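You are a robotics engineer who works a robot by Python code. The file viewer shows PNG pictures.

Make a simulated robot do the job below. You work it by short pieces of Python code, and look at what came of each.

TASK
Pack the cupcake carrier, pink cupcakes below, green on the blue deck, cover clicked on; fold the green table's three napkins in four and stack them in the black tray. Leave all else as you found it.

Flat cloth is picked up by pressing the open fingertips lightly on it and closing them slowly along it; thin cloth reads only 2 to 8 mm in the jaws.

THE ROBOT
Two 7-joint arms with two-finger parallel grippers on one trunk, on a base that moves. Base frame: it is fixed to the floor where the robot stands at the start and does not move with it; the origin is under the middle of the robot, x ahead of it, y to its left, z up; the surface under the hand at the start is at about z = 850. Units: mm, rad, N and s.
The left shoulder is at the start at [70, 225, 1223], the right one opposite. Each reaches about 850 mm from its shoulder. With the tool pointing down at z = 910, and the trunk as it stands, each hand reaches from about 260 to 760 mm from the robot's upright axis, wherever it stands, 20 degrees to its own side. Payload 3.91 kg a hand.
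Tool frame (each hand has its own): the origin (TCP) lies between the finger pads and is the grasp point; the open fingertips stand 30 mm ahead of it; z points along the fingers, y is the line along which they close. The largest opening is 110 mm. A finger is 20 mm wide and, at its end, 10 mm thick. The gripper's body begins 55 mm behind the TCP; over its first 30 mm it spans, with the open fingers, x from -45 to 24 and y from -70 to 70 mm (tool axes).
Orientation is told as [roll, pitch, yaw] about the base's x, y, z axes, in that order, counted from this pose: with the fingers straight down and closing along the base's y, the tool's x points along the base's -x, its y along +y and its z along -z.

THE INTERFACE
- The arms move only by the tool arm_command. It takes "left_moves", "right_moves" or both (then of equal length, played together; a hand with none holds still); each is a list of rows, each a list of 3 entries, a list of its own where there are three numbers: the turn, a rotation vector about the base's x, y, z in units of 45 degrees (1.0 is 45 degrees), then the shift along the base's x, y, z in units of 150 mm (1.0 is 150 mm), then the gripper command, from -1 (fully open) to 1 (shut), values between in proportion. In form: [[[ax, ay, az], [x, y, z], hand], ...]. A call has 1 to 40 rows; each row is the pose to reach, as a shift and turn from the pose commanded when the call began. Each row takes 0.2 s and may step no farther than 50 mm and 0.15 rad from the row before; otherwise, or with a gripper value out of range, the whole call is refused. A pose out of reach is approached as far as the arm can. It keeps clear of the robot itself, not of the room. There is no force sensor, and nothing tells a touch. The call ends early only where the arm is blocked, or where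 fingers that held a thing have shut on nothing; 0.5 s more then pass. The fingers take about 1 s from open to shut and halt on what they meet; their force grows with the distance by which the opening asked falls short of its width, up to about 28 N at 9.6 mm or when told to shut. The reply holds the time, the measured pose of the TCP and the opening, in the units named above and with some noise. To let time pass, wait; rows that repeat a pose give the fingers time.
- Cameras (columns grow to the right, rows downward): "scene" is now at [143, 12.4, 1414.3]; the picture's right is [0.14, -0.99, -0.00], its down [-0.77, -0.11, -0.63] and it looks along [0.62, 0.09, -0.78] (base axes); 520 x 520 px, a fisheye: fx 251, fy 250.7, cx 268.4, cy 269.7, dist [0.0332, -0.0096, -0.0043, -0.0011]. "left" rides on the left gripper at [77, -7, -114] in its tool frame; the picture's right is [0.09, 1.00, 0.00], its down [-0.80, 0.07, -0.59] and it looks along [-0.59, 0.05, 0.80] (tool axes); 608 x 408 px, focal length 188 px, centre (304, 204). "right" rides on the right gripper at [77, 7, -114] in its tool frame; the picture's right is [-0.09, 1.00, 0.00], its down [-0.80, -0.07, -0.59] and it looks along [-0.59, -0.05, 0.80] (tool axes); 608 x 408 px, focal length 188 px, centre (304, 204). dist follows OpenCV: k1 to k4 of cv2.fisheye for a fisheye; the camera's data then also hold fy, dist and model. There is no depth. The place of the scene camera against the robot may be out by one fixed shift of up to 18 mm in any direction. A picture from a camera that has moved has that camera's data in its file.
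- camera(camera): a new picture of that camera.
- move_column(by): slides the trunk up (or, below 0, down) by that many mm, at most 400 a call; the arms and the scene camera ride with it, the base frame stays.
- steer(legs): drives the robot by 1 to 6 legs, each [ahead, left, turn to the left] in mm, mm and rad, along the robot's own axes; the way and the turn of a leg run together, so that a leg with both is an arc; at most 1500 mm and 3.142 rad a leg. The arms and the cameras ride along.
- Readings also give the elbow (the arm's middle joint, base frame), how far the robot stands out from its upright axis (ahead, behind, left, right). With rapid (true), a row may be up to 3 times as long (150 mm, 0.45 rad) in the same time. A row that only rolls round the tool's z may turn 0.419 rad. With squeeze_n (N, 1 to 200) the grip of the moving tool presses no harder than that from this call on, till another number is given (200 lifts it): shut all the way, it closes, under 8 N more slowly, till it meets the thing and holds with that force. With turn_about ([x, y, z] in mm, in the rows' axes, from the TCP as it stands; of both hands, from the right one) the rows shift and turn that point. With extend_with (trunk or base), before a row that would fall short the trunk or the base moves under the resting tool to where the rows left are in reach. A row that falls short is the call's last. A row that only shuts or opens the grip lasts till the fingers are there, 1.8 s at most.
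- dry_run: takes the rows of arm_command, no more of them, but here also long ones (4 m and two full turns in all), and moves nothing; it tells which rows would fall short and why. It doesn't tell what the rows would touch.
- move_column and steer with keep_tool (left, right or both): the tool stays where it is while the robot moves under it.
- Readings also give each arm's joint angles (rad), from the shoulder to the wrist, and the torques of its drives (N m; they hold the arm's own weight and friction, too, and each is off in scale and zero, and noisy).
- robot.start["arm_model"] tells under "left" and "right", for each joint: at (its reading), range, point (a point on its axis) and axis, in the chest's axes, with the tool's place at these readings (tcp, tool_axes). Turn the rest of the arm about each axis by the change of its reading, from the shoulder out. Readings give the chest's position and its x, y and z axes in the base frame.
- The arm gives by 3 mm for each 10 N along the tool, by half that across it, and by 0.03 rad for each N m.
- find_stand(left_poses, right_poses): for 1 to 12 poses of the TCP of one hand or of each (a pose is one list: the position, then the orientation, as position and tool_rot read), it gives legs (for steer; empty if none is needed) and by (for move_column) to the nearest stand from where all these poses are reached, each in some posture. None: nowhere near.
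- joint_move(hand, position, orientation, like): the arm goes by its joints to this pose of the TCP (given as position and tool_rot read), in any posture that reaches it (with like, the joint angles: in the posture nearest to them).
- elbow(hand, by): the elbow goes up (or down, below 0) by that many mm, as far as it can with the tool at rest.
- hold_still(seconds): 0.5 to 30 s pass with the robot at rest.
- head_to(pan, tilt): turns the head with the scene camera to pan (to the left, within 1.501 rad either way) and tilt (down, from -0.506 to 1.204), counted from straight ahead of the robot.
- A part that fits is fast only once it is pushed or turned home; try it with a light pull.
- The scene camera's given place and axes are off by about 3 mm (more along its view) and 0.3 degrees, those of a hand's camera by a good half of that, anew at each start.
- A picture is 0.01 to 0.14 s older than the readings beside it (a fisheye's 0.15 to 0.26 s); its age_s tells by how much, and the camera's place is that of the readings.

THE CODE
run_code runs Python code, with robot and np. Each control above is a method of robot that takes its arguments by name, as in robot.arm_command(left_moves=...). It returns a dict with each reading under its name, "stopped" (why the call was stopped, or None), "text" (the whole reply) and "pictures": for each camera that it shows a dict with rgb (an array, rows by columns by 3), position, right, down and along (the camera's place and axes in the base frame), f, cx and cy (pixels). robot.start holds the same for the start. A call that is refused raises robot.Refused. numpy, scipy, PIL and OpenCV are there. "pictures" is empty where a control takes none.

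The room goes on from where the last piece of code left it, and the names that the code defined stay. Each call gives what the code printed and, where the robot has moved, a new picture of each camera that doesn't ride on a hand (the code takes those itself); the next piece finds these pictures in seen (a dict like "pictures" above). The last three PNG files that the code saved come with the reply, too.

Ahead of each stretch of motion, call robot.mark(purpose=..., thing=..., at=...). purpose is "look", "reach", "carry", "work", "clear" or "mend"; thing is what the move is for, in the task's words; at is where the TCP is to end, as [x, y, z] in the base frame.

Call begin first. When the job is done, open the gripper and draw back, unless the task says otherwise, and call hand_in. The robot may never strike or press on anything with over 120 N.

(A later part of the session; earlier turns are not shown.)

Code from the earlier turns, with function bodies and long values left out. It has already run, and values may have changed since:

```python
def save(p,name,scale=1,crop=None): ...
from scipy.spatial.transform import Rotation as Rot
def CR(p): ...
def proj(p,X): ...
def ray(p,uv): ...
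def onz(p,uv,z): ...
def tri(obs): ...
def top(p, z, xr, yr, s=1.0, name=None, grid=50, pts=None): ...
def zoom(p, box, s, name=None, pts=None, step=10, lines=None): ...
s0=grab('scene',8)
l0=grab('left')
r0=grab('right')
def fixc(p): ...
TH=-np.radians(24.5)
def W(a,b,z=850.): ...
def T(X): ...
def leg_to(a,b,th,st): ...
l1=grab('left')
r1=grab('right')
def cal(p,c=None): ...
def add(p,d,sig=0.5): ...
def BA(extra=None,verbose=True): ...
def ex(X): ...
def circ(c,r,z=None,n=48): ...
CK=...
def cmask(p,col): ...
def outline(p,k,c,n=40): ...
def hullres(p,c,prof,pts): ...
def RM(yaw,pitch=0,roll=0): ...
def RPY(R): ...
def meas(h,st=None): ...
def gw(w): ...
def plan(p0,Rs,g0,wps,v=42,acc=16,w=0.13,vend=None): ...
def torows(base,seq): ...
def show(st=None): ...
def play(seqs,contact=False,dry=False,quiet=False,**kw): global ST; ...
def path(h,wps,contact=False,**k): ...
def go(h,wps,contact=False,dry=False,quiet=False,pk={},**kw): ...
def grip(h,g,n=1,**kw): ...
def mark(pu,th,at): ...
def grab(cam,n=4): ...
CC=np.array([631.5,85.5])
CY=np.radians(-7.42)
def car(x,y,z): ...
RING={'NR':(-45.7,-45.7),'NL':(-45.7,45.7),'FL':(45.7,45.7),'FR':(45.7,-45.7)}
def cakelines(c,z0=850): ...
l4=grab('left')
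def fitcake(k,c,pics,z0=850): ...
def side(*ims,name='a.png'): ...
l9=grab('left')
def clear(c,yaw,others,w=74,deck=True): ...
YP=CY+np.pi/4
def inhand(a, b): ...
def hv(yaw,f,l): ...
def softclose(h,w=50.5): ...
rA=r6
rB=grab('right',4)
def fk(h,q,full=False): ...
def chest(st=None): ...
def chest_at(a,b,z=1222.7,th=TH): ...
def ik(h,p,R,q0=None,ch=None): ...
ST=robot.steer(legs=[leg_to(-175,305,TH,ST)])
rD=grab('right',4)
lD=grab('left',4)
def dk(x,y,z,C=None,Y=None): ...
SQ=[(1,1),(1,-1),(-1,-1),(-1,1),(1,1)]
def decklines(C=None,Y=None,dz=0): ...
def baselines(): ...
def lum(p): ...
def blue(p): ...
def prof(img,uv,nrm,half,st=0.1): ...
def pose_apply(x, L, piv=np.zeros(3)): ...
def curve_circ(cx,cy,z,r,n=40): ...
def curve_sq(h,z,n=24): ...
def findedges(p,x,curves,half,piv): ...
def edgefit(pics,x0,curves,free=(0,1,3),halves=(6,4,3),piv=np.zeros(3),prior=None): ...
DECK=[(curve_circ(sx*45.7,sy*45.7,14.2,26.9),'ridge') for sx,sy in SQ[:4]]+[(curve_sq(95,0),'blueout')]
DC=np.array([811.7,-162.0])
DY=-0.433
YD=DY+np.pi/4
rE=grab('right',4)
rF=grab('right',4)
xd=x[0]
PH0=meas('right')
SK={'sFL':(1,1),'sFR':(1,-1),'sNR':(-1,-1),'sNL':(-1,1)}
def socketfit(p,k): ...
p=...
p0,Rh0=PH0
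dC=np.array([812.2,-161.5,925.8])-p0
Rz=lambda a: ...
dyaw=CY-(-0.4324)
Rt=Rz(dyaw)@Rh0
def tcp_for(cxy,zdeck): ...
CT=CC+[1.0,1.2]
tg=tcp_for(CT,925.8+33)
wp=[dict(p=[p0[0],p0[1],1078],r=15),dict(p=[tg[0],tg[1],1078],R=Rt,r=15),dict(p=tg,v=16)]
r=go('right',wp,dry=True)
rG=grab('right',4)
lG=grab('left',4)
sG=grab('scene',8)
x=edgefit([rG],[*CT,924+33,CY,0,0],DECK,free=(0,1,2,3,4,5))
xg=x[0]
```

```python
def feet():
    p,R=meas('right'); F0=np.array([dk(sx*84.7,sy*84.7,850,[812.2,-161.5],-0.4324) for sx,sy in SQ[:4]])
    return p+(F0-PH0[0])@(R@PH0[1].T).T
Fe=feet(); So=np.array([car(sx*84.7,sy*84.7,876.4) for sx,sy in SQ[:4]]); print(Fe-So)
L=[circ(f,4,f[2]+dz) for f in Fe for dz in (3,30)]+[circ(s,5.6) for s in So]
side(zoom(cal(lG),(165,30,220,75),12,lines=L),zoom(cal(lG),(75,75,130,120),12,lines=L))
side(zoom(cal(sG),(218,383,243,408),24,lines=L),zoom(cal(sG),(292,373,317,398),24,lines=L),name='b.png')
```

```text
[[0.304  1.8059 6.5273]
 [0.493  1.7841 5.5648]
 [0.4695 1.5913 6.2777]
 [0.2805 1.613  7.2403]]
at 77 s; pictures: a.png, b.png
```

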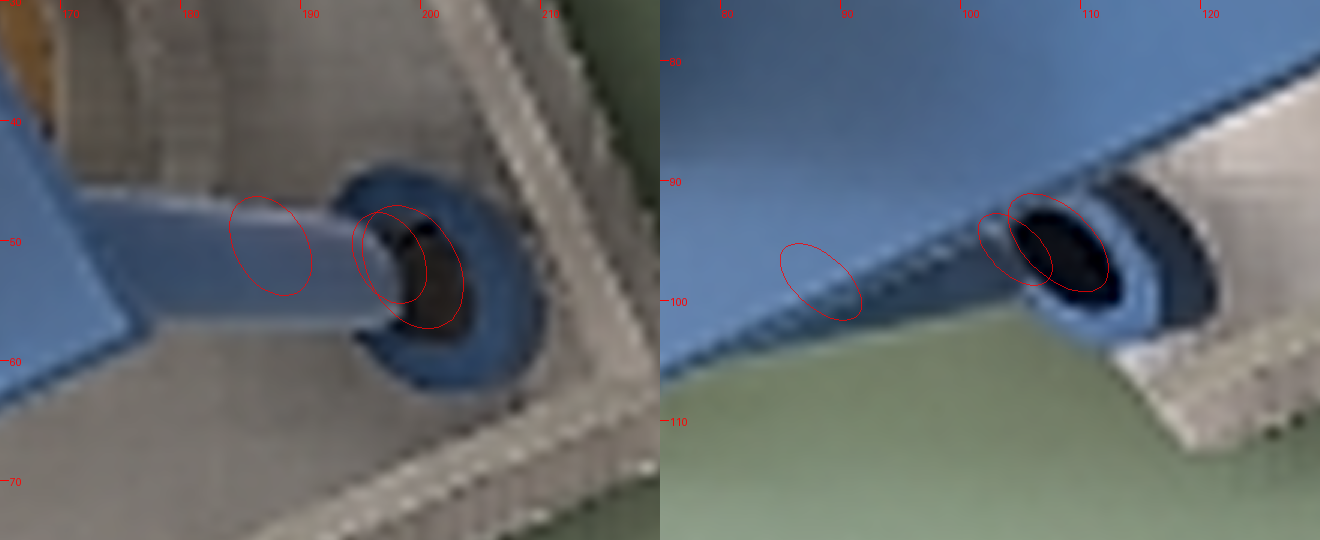

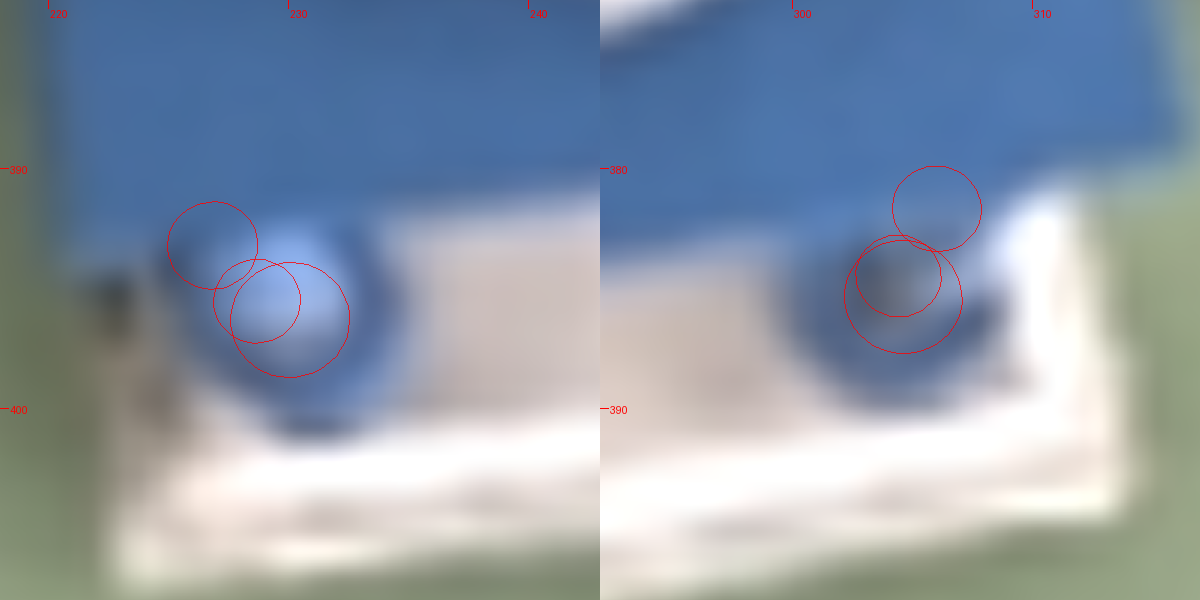

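```python
tg=tcp_for(CC+[1.2,1.5],925.8+15)
go('right',[dict(p=tg+[0,0,14],R=Rt,v=5,r=2),dict(p=tg,v=4)])
rH=grab('right',4); lH=grab('left',4)
x=edgefit([rH],[*CT,924+15,CY,0,0],DECK,free=(0,1,2,3,4,5)); print(x,tg); xg=x[0]
print(edgefit([lH],[*CT,925+15,CY,0,0],DECK,free=(0,1,2,3)))
print(ST['right_joint torques'])
zoom(cal(lH),(60,0,240,130),6,'a.png',step=20)
```

```text
left [ 870.6  251.8 1099.7] T [ 306.7  618.7 1099.7] [-0.003 -0.007 -0.536] w 74.2 q [2.334, 0.895, -2.274, 1.761, -1.41, 0.421, 2.199]
right [632.5  87.9 994.5] T [158.  370.8 994.5] [-0.004 -0.002  0.651] w 23.1 q [1.974, -0.01, -1.913, 1.913, -1.115, 0.26, 2.409]
t 78.2 stopped None
(array([632.1604,  87.675 , 940.07  ,  -0.129 ,   0.0041,  -0.0056]), 155, 0.2) [632.6702  87.0954 993.6   ]
(array([631.5634,  83.9207, 939.8199,  -0.127 ,   0.    ,   0.    ]), 96, 0.21)
[12.73, 2.32, 6.73, -1.89, -0.11, -0.08, 0.13]
at 78 s; pictures: scene, a.png
```

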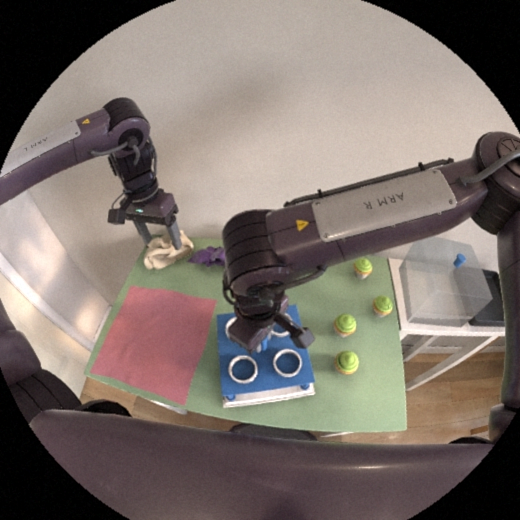

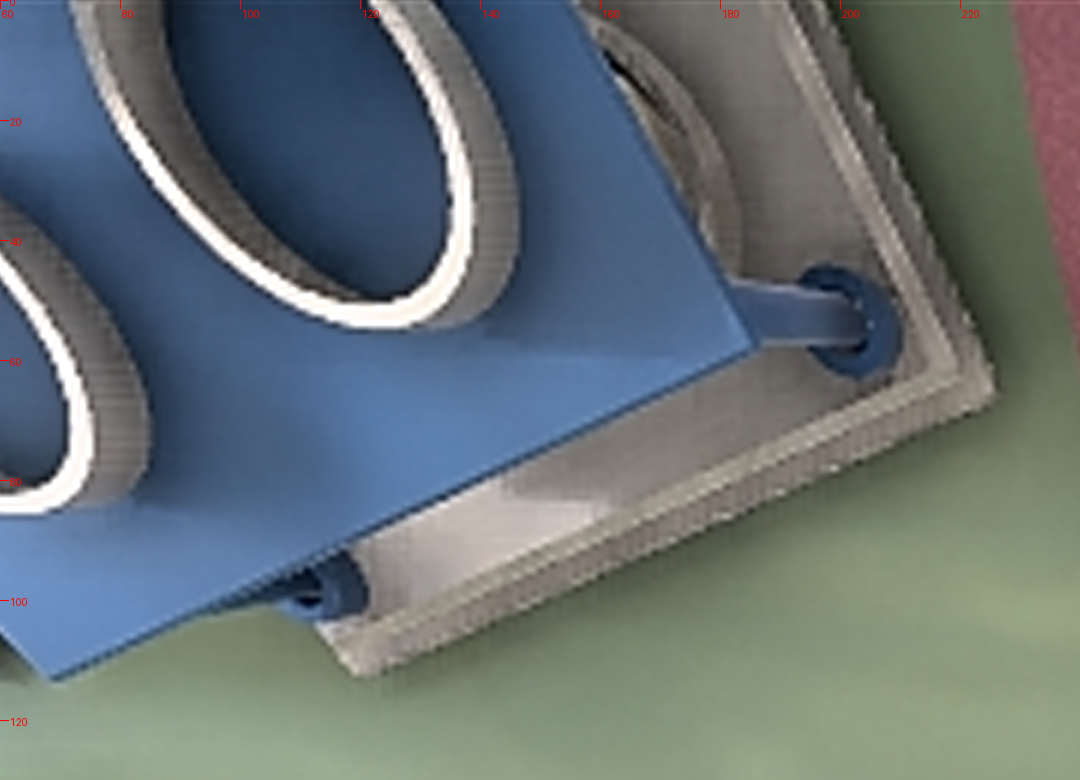

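```python
p,_=meas('right')
mark('clear','blue deck',p+[0,0,55])
grip('right',gw(46),quiet=True)
rI=grab('right',4)
x=edgefit([rI],xg,DECK,free=(0,1,2,3,4,5)); print(x); XDK=x[0]
c=CK['g1']
wr=[dict(p=[p[0],p[1],1050],r=15),dict(p=[*c,1040],R=RM(TH+np.radians(85)),g=gw(74),r=45),dict(p=[*c,898],v=25)]
tg=dk(-45.5,45.5,988.8,XDK[:2],XDK[3])
r=go('right',wr+[dict(p=[*c,1060]),dict(p=[tg[0],tg[1],1060],R=RM(CY+np.pi/2)),dict(p=tg)],dry=True)
if 'every row' in r['text']:
    mark('reach','green cupcake',[*c,898])
    go('right',wr,squeeze_n=12)
r2=grab('right',2); p,_=meas('right'); print(fitcake('g',c,[r2]))
zoom(cal(r2),(200,60,420,240),4.5,'a.png',lines=cakelines(p),step=20)
```

```text
(array([631.979 ,  87.6808, 939.7603,  -0.1285,   0.0066,  -0.0094]), 149, 0.23)
30 rows; every row is in reach
left [ 870.6  251.4 1099.7] T [ 306.8  618.3 1099.7] [-0.002 -0.007 -0.536] w 74.2 q [2.334, 0.897, -2.276, 1.759, -1.408, 0.421, 2.196]
right [553.9 -99.1 897.4] T [164.  168.  897.4] [-0.002 -0.002  1.054] w 72.6 q [1.782, 0.627, -2.199, 2.182, -1.052, -0.14, 1.555]
t 83.3 stopped None
(array([553.58 , -98.512]), 1.0696239207603515)
at 83 s; pictures: scene, a.png
```

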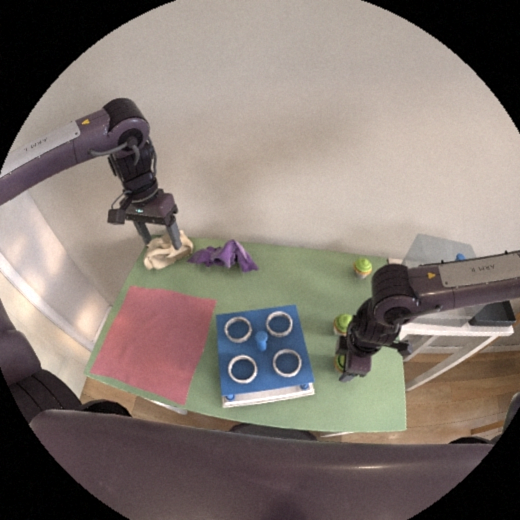

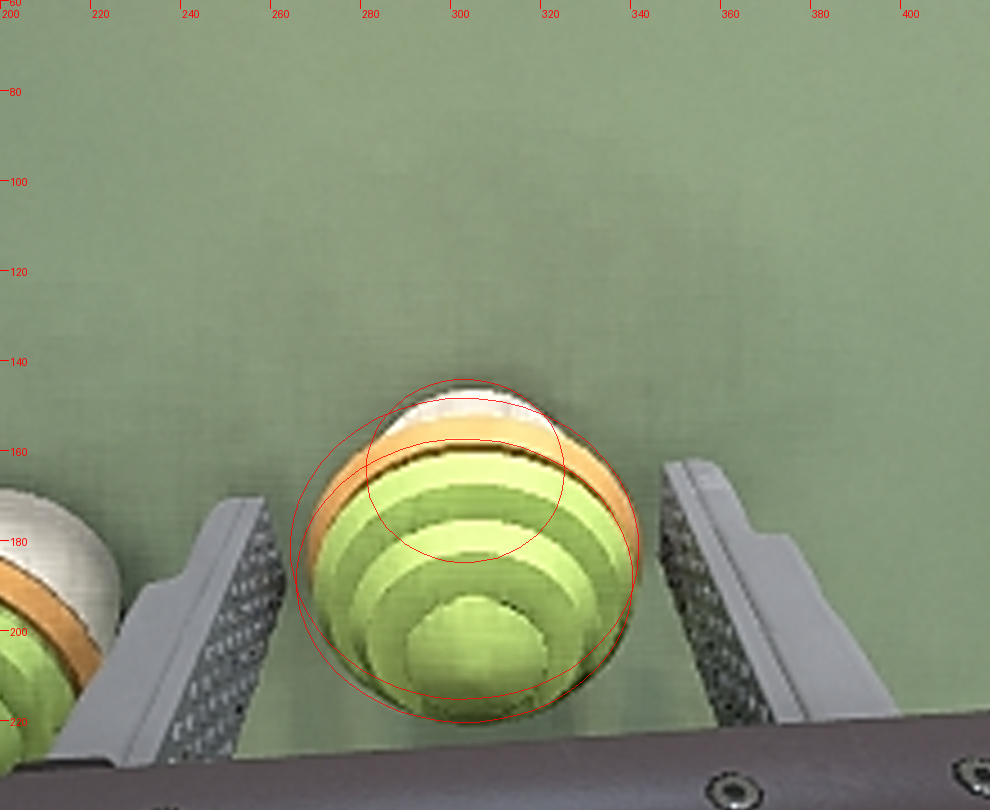

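```python
DZ=940.8
def deckring(k): return dk(RING[k][0]*0.993,RING[k][1]*0.993,DZ+47.7,XDK[:2],XDK[3])
def carry_green(k,yaw,zc,fwd=0):
    softclose('right',50.2)
    p,_=meas('right'); tg=deckring(k)-hv(yaw,fwd,0)
    wp=[dict(p=[p[0],p[1],zc],r=45),dict(p=[tg[0],tg[1],zc],R=RM(yaw),r=18),dict(p=tg+[0,0,21],v=20)]
    r=go('right',wp,dry=True)
    if 50<ST['right_gripper_width']<53.8 and 'every row' in r['text']:
        mark('carry','green cupcake',tg)
        go('right',wp,pk=dict(v=38,acc=12))
    q=grab('right',3); p,_=meas('right')
    x=edgefit([q],XDK,DECK,free=(0,1,3)); print(x)
    zoom(cal(q),(100,0,500,240),3,'a.png',lines=cakelines(p,p[2]-47.7)+decklines(XDK[:2],XDK[3],XDK[2]-925.8),step=20)
    return tg,q
tg,rJ=carry_green('NL',CY+np.pi/2,1062,1.5)
```

```text
width 51.2
16 rows; every row is in reach
left [ 870.8  251.8 1099.6] T [ 306.8  618.8 1099.6] [-0.003 -0.007 -0.536] w 74.2 q [2.332, 0.895, -2.274, 1.759, -1.408, 0.421, 2.199]
right [ 592.5  136.4 1009.6] T [ 101.4  398.3 1009.6] [-0.002 -0.002  1.442] w 51.2 q [2.021, -0.119, -1.822, 1.977, -1.114, 0.286, 1.808]
t 89.9 stopped None
(array([630.5165,  88.2087, 939.7603,  -0.127 ,   0.0066,  -0.0094]), 134, 0.29)
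at 90 s; pictures: scene, a.png
```

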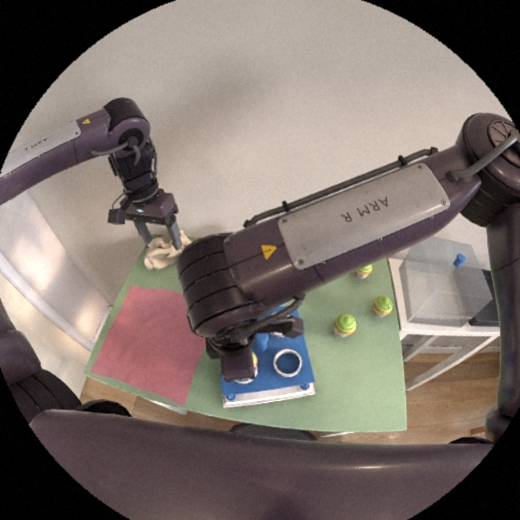

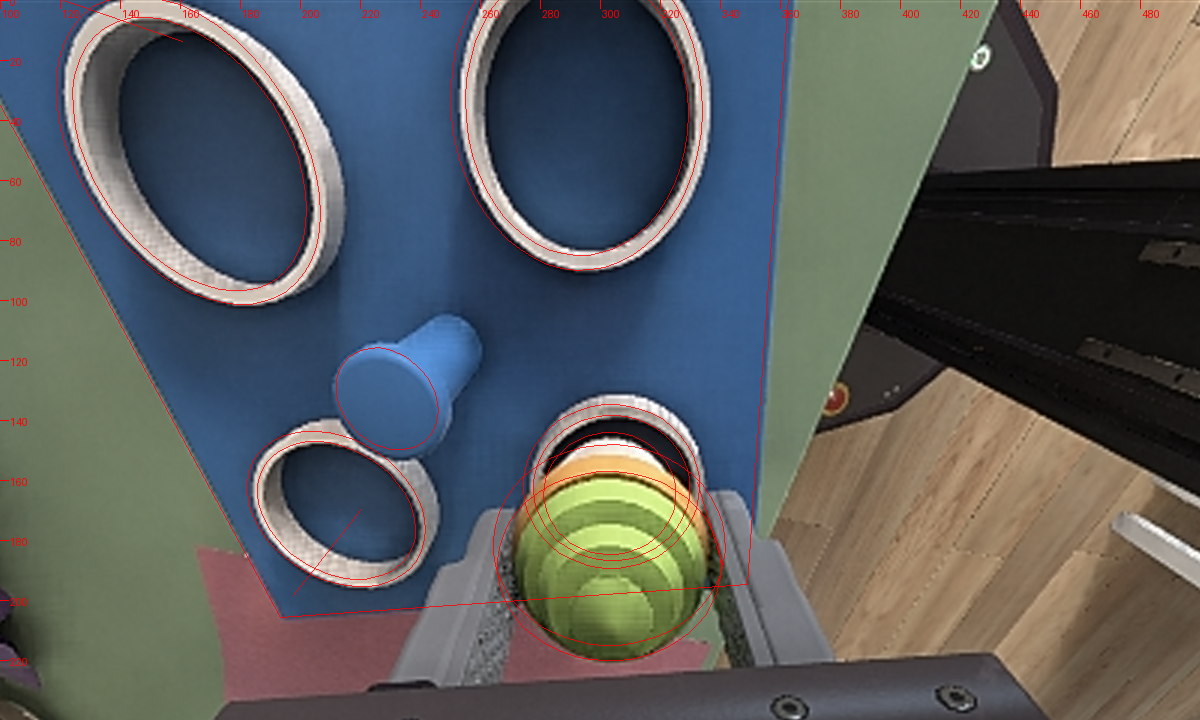

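```python
def place_and_next(tg,nxt,yaw,zc=1062):
    go('right',[dict(p=tg,v=10)],quiet=True); print(ST['right_position'])
    mark('clear','green cupcake',tg+[0,0,70])
    grip('right',gw(73),quiet=True)
    r7=grab('right',2)
    c=CK[nxt]
    wr=[dict(p=[tg[0],tg[1],zc],r=15),dict(p=[*c,zc-15],R=RM(yaw),g=gw(74),r=50),dict(p=[*c,898],v=25)]
    r=go('right',wr,dry=True)
    if 'every row' in r['text']:
        mark('reach','green cupcake',[*c,898])
        go('right',wr)
    r2=grab('right',2); p,_=meas('right'); cc=fitcake('g',c,[r2]); print(cc, 'fwd',(cc[0]-p[:2])@hv(yaw,1,0)[:2])
    side(zoom(cal(r7),(240,125,370,240),4,step=20),zoom(cal(r2),(200,60,420,240),3.5,lines=cakelines(p),step=20))
place_and_next(tg+[-1.2,0.5,0],'g2',YP)
```

```text
[591.5, 137.7, 989.4]
20 rows; every row is in reach
left [ 870.7  251.4 1099.7] T [ 306.9  618.3 1099.7] [-0.002 -0.007 -0.536] w 74.2 q [2.335, 0.899, -2.276, 1.761, -1.412, 0.421, 2.196]
right [ 648.5 -139.1  897.9] T [266.7 170.9 897.9] [0.005 0.002 0.656] w 72.9 q [1.798, 0.517, -2.201, 1.829, -1.023, 0.066, 1.756]
t 96.2 stopped None
(array([ 648.1067, -139.0016]), 1.5233650970194783) fwd -0.2516953382943093
at 96 s; pictures: scene, a.png
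```

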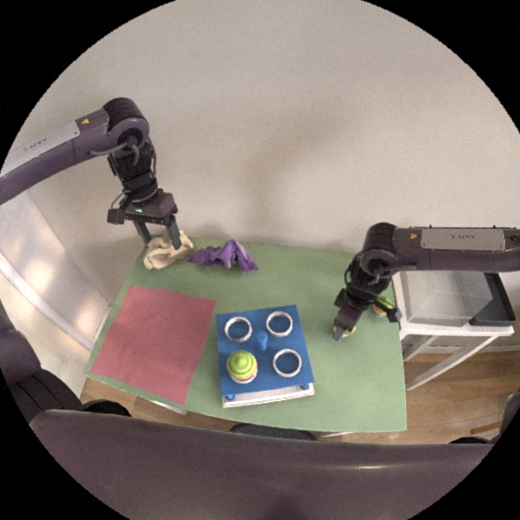

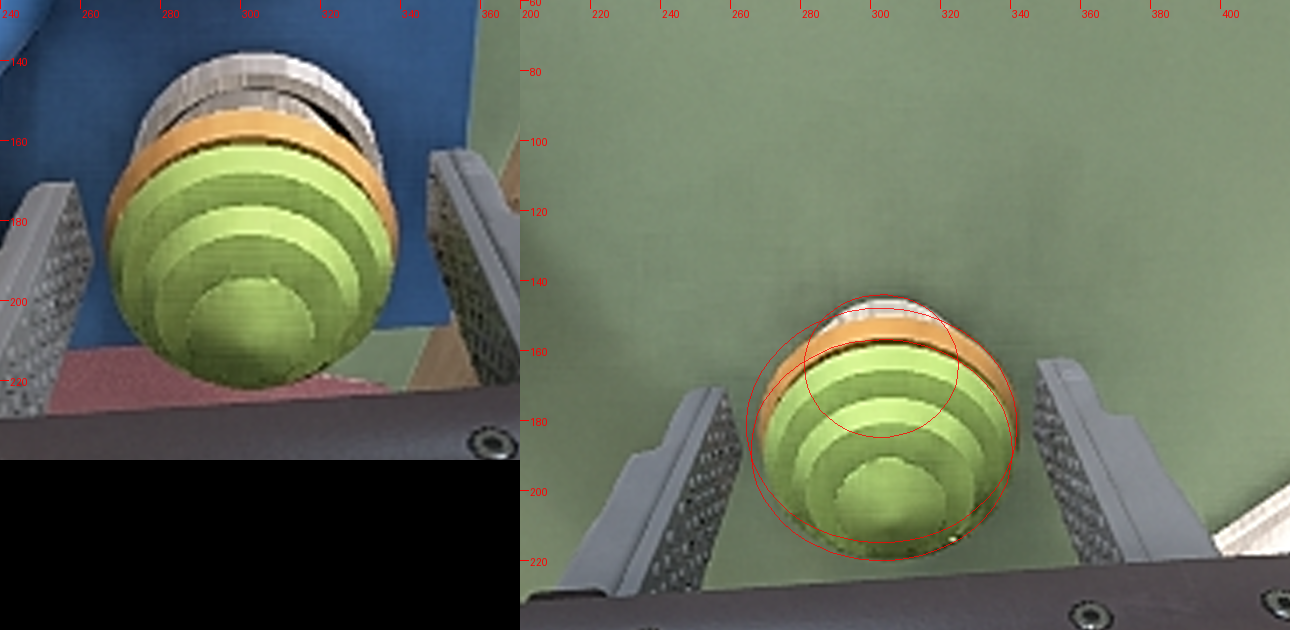

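```python
tg,rJ=carry_green('FL',YP,1062,0.5)
```

```text
width 52.5
16 rows; every row is in reach
left [ 870.7  251.9 1099.5] T [ 306.7  618.8 1099.5] [-0.003 -0.007 -0.536] w 74.2 q [2.335, 0.895, -2.274, 1.761, -1.41, 0.421, 2.199]
right [ 682.3  127.4 1009.1] T [ 186.9  427.4 1009.1] [-0.005  0.     0.656] w 51.8 q [1.979, -0.171, -1.892, 1.648, -1.15, 0.363, 2.32]
t 102.1 stopped None
(array([632.1825,  87.2183, 939.7603,  -0.1249,   0.0066,  -0.0094]), 93, 0.28)
at 102 s; pictures: scene, a.png
```

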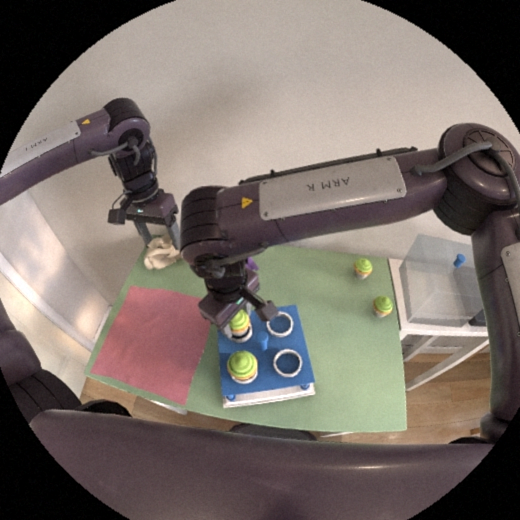

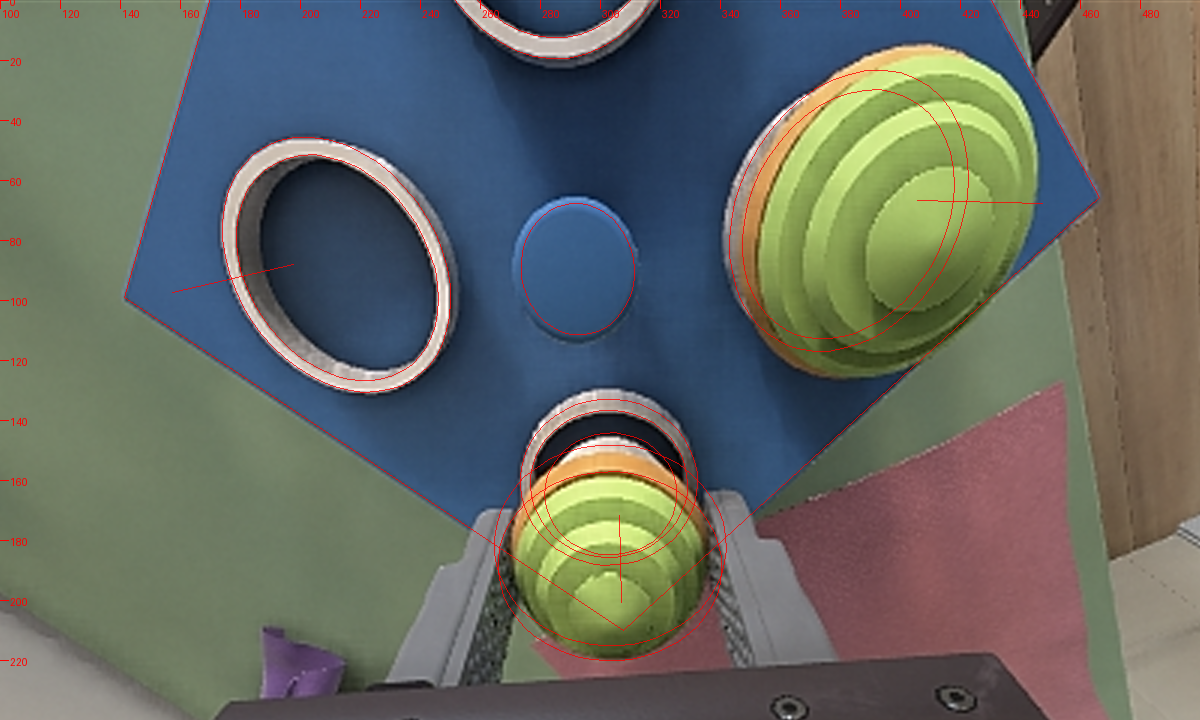

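```python
place_and_next(tg,'g3',TH+np.radians(20))
```

```text
[682.8, 126.4, 989.5]
22 rows; every row is in reach
left [ 870.7  250.8 1099.8] T [ 307.2  617.8 1099.8] [-0.002 -0.007 -0.536] w 74.2 q [2.334, 0.899, -2.276, 1.761, -1.41, 0.421, 2.197]
right [ 666.3 -268.1  898.3] T [336.3  60.9 898.3] [ 0.002 -0.003 -0.079] w 72.9 q [1.775, 0.693, -2.215, 1.58, -1.049, 0.15, 2.1]
t 109.0 stopped None
(array([ 665.231 , -270.0858]), 0.9598188671098569) fwd -0.9099388818684102
at 109 s; pictures: scene, a.png
```

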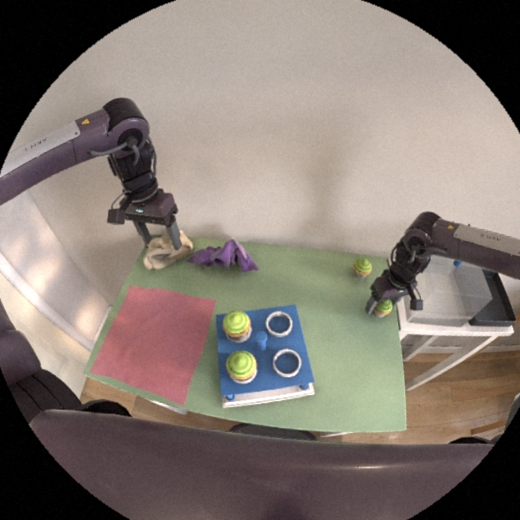

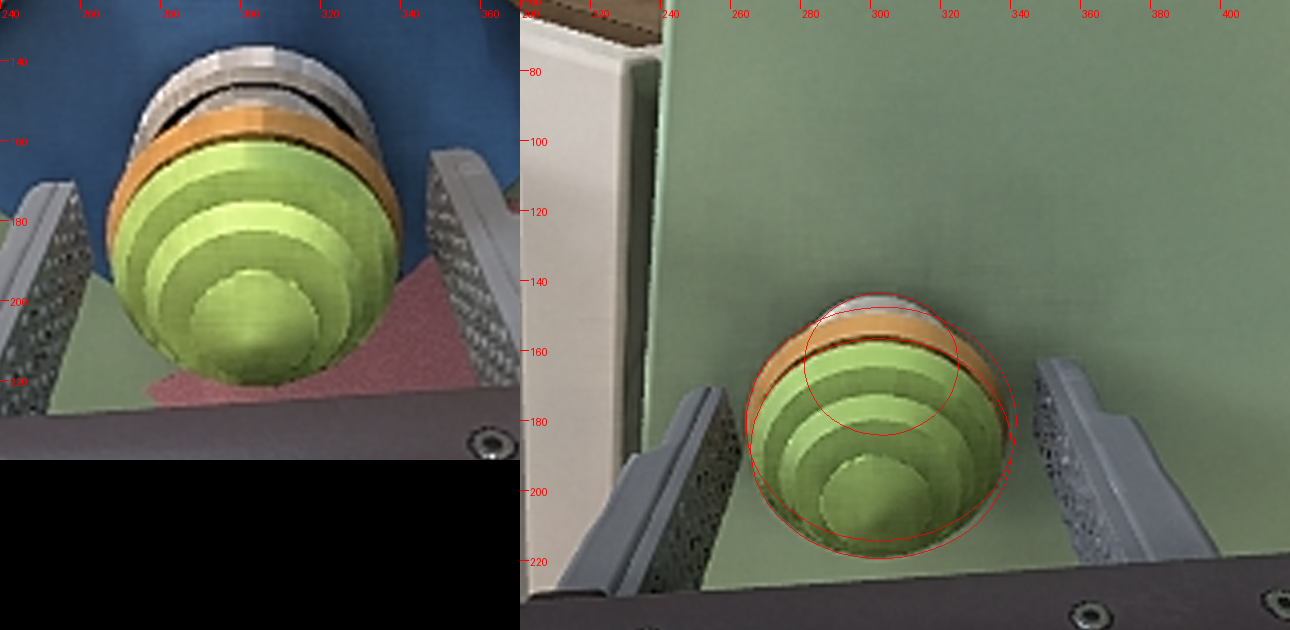

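```python
tg,rJ=carry_green('NR',YP,1040,0.2)
```

```text
width 51.8
18 rows; every row is in reach
left [ 871.   251.5 1099.6] T [ 307.1  618.6 1099.6] [-0.003 -0.007 -0.536] w 74.2 q [2.334, 0.895, -2.274, 1.758, -1.41, 0.422, 2.197]
right [ 581.4   47.5 1009.3] T [ 128.2  312.8 1009.3] [0.    0.    0.656] w 51.8 q [2.007, 0.178, -1.878, 2.166, -1.147, 0.229, 2.461]
t 116.4 stopped None
(array([632.6055,  87.5415, 939.7603,  -0.1295,   0.0066,  -0.0094]), 73, 0.11)
at 116 s; pictures: scene, a.png
```

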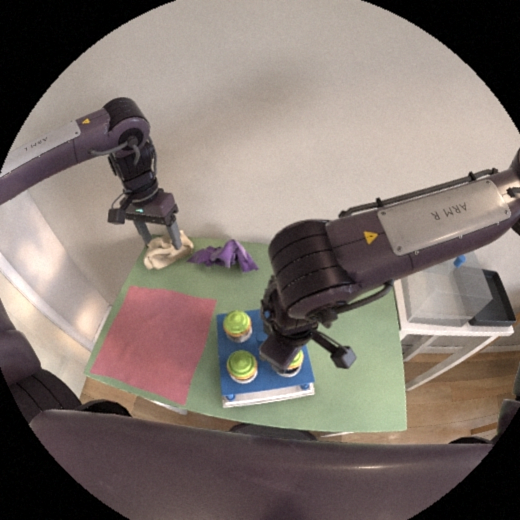

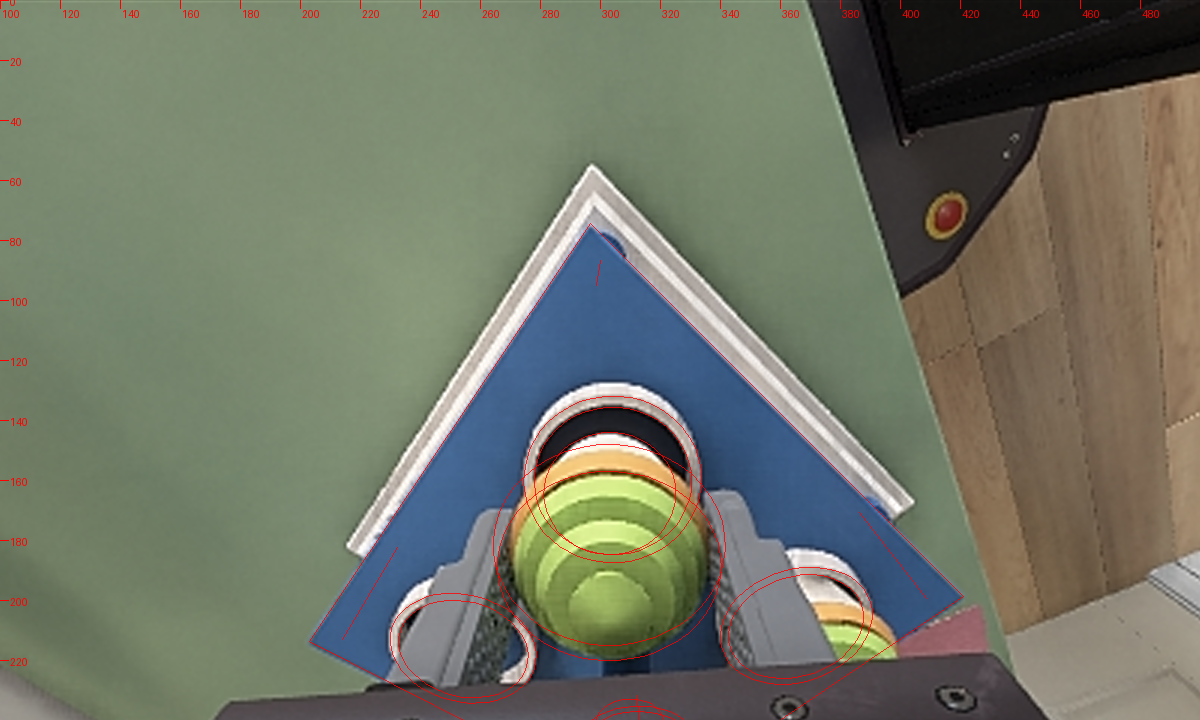

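```python
rK=rJ
place_and_next(tg+[0.4,0,0],'g4',TH+np.radians(22))
```

```text
[581.7, 48.7, 989.2]
22 rows; every row is in reach
left [ 871.   251.4 1099.7] T [ 307.2  618.5 1099.7] [-0.003 -0.007 -0.536] w 74.2 q [2.339, 0.899, -2.274, 1.763, -1.414, 0.421, 2.197]
right [ 806.9 -280.1  897.9] T [469.3 108.2 897.9] [-0.002  0.002 -0.045] w 72.6 q [1.59, 0.18, -2.22, 0.707, -1.127, 0.485, 1.824]
t 123.1 stopped None
(array([ 806.5854, -281.685 ]), 0.9378076939970419) fwd -0.2451388271692036
at 123 s; pictures: scene, a.png
```

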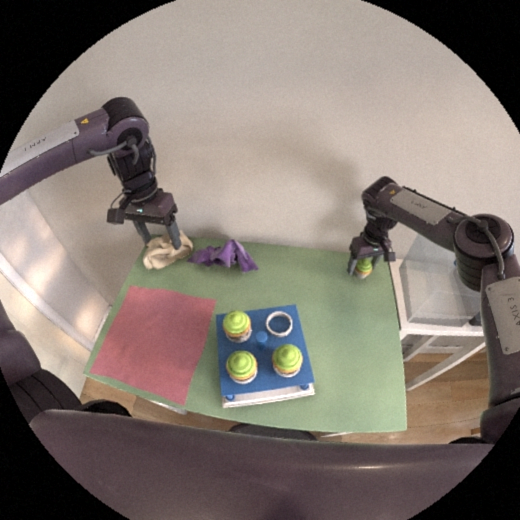

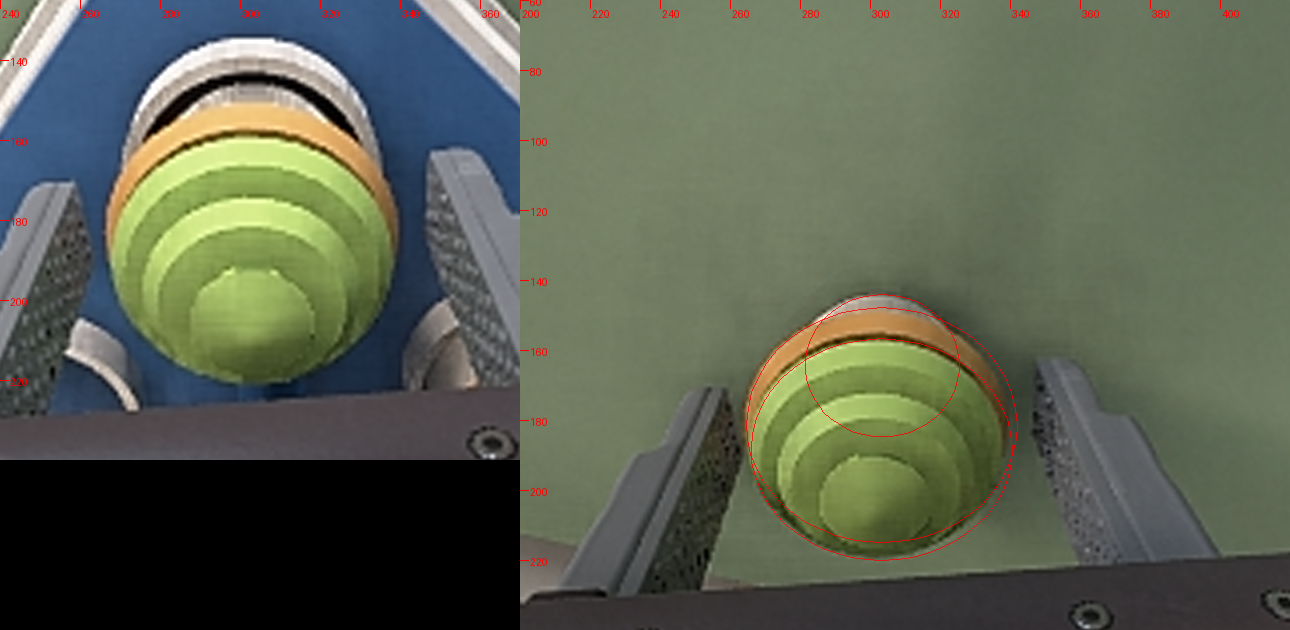

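```python
YF=CY+np.radians(11)
tg,rL=carry_green('FR',YF,1036,0)
```

```text
width 51.2
16 rows; every row is in reach
left [ 871.1  251.5 1099.6] T [ 307.2  618.6 1099.6] [-0.003 -0.007 -0.536] w 74.2 q [2.335, 0.895, -2.274, 1.759, -1.412, 0.422, 2.197]
right [ 670.8   37.3 1009.7] T [ 213.8  340.6 1009.7] [-0.002  0.002  0.061] w 51.2 q [1.913, 0.122, -1.869, 1.817, -1.243, 0.265, 2.772]
t 130.1 stopped None
(array([633.1419,  85.9172, 939.7603,  -0.1275,   0.0066,  -0.0094]), 46, 0.17)
at 130 s; pictures: scene, a.png
```

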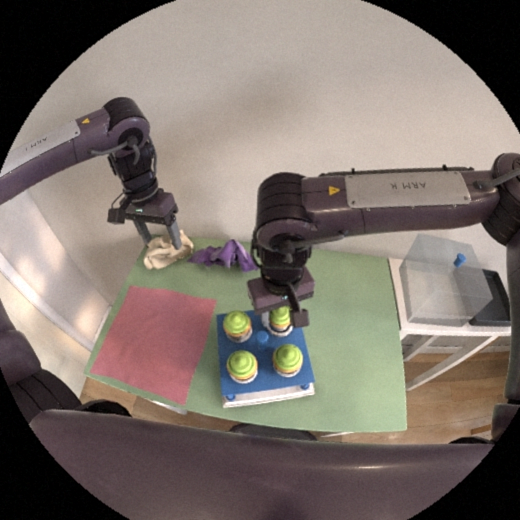

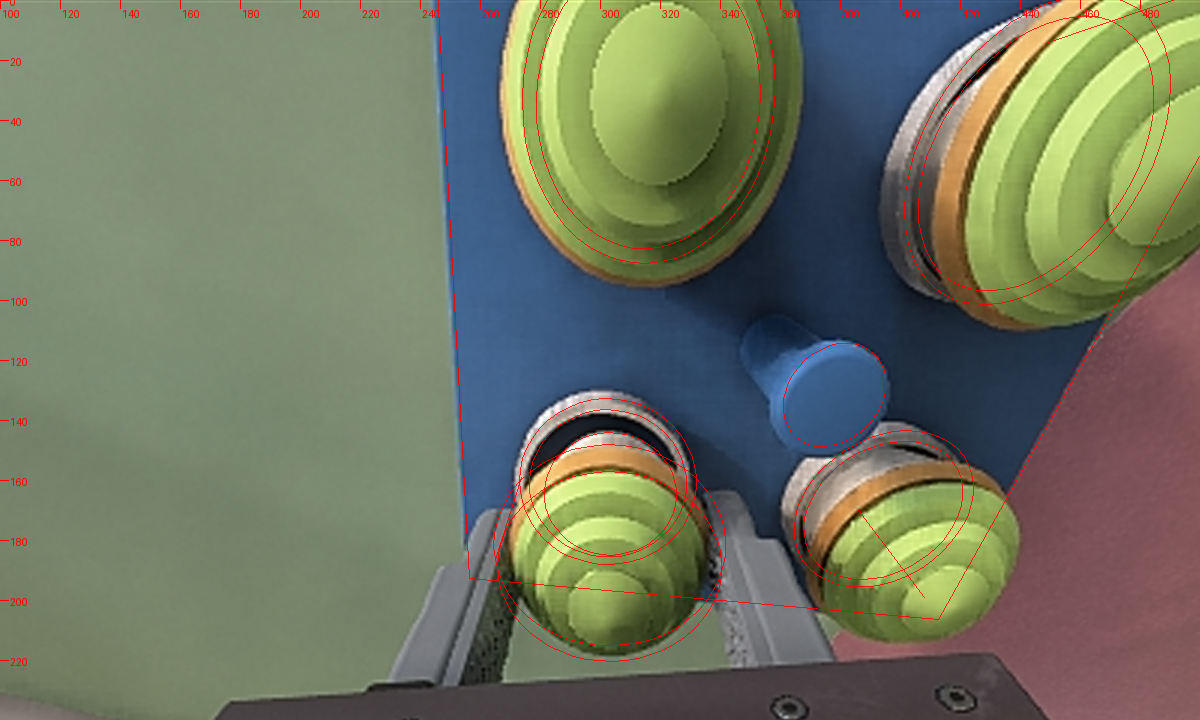

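```python
tg=tg+[1.1,-1.5,0]
go('right',[dict(p=tg,v=10)],quiet=True)
mark('clear','green cupcake',tg+[0,0,70])
grip('right',gw(70),quiet=True)
rM=grab('right',2); sM=grab('scene',6)
KN=np.array([645.3,-474.9]); 
print(tri([(cal(s0),(469.7,233)),(cal(r0),(90.5,279.5)),(cal(r1),(90,274.5))]))
zoom(cal(sM),(385,220,520,345),8,'a.png',pts=[[*KN,1044]])
YK=np.radians(-25.5+45)
wr=[dict(p=[tg[0],tg[1],1075],r=20),dict(p=[KN[0],KN[1]+120,1095],g=gw(56),r=50),dict(p=[*KN,1092],R=RM(YK))]
r=go('right',wr+[dict(p=[*KN,1046])],dry=True)
```

```text
(array([ 649.6, -482.5, 1041.3]), [0.4, 1.5, 0.5])
21 rows; every row is in reach
at 132 s; pictures: scene, a.png
```

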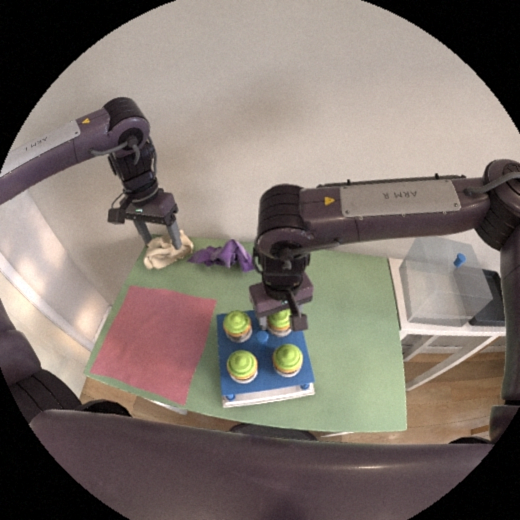

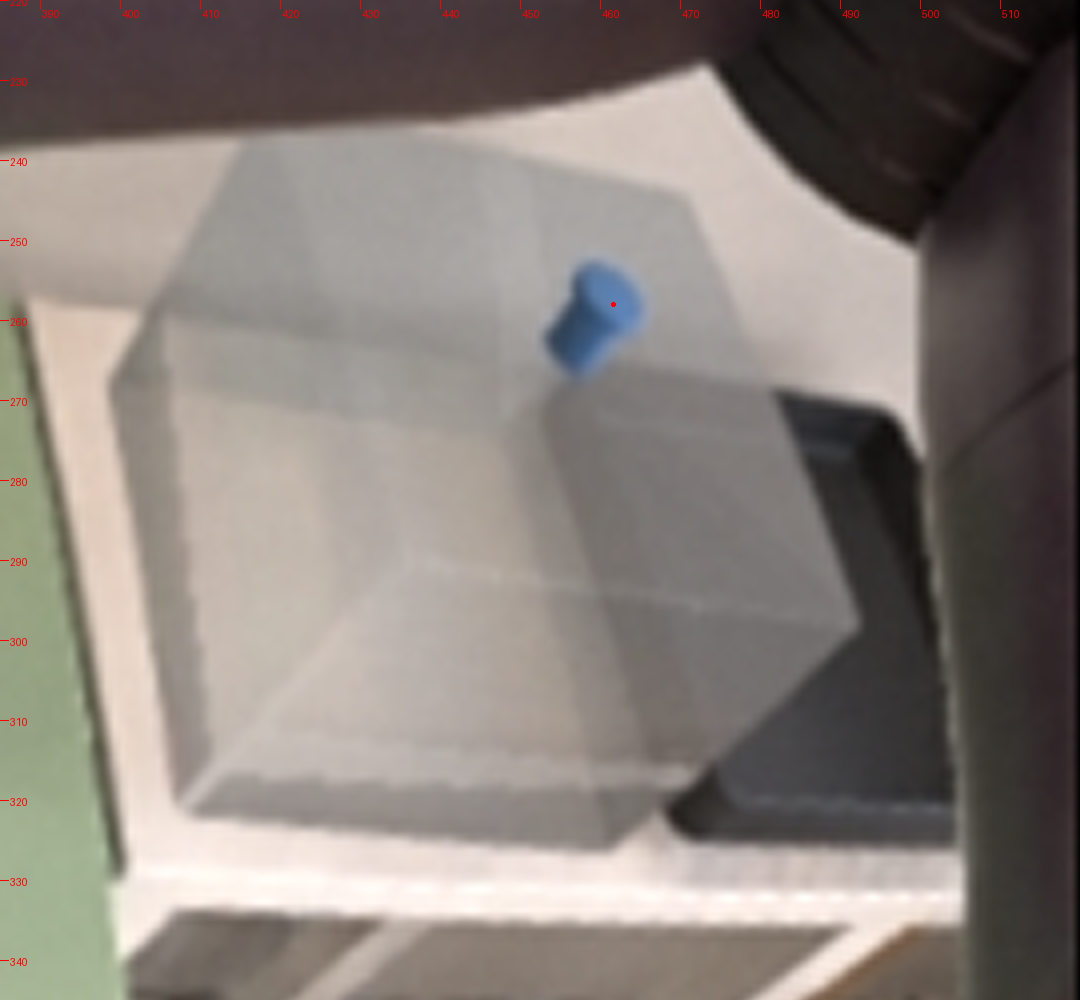

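```python
KN=np.array([647.5,-477.]); wr[-1]['p']=[*KN,1092]
mark('reach','cover',[*KN,1046])
go('right',wr)
rN=grab('right',6); sN=grab('scene',6); lN=grab('left',4)
zoom(cal(rN),(40,0,570,240),2.4,'a.png',step=20)
zoom(cal(sN),(205,290,335,415),7,'b.png',step=20)
```

```text
left [ 870.5  250.3 1100. ] T [ 307.2  617.3 1100. ] [-0.002 -0.007 -0.536] w 74.2 q [2.335, 0.899, -2.276, 1.761, -1.412, 0.421, 2.197]
right [ 647.3 -477.3 1092.1] T [ 405.8 -137.4 1092.1] [0.007 0.    0.34 ] w 55.4 q [2.161, 0.639, -2.573, 1.005, -1.302, 0.721, 1.03]
t 136.7 stopped None
at 137 s; pictures: scene, a.png, b.png
```

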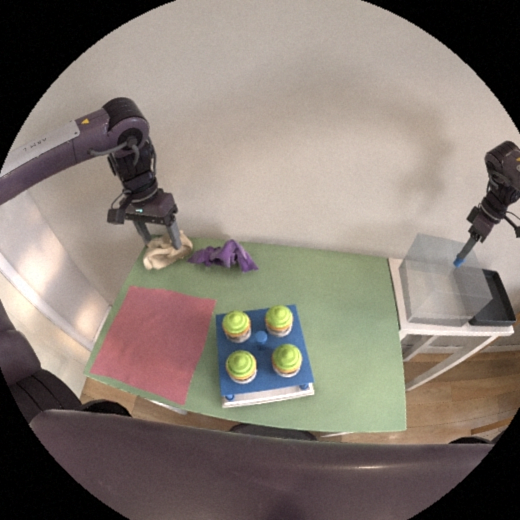

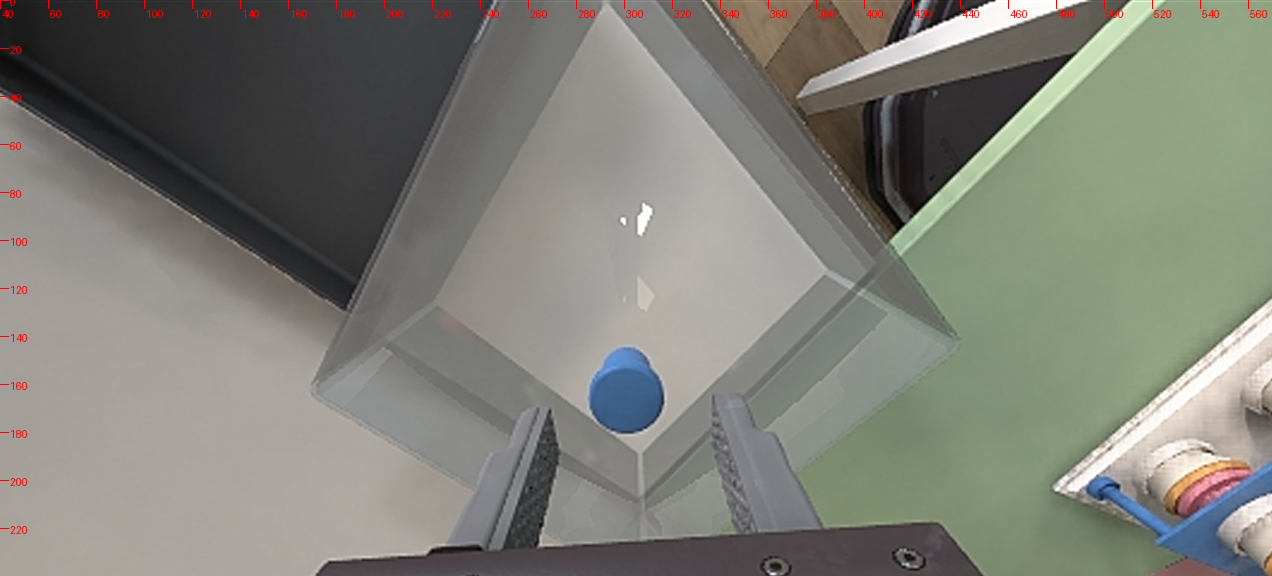

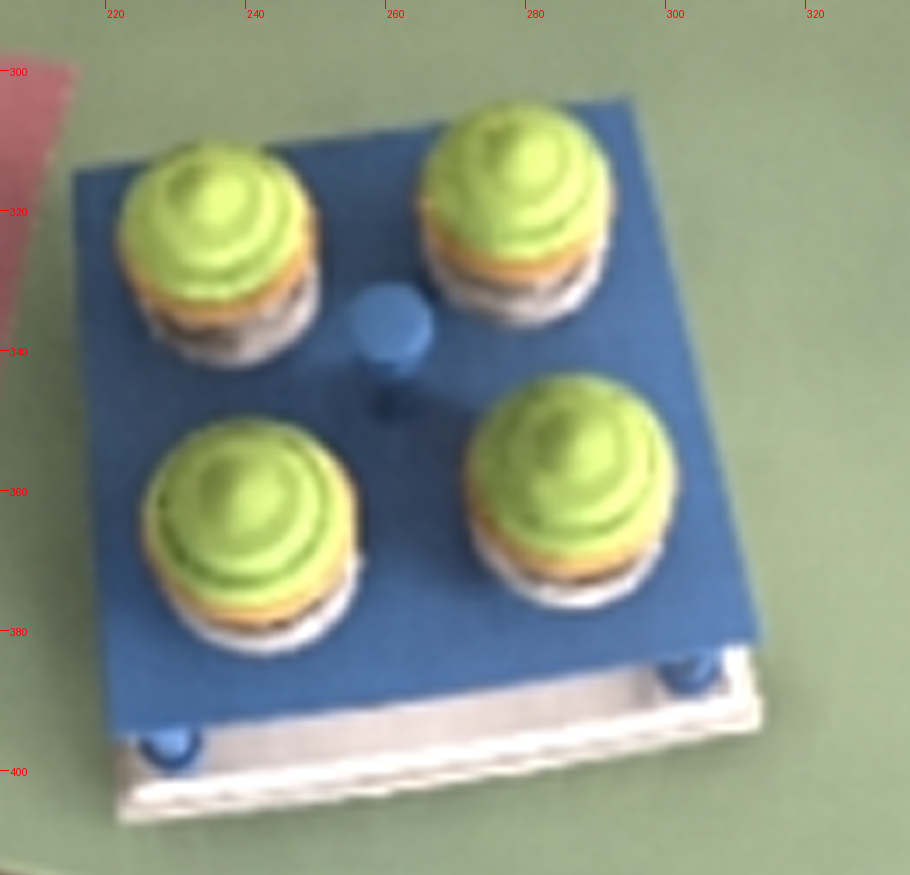

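```python
def enh(p,lo=70,hi=190):
    q=dict(p); q['rgb']=np.clip((p['rgb'].astype(float)-lo)*255/(hi-lo),0,255).astype(np.uint8); return q
e=enh(cal(rN))
side(zoom(e,(160,110,240,180),7.5),zoom(e,(370,95,450,165),7.5))
side(zoom(e,(270,135,340,225),7.5),zoom(e,(230,0,345,45),6),name='b.png')
zoom(enh(cal(r1),50,200),(0,130,250,305),5,'c.png')
```

```text
at 137 s; pictures: a.png, b.png, c.png
```

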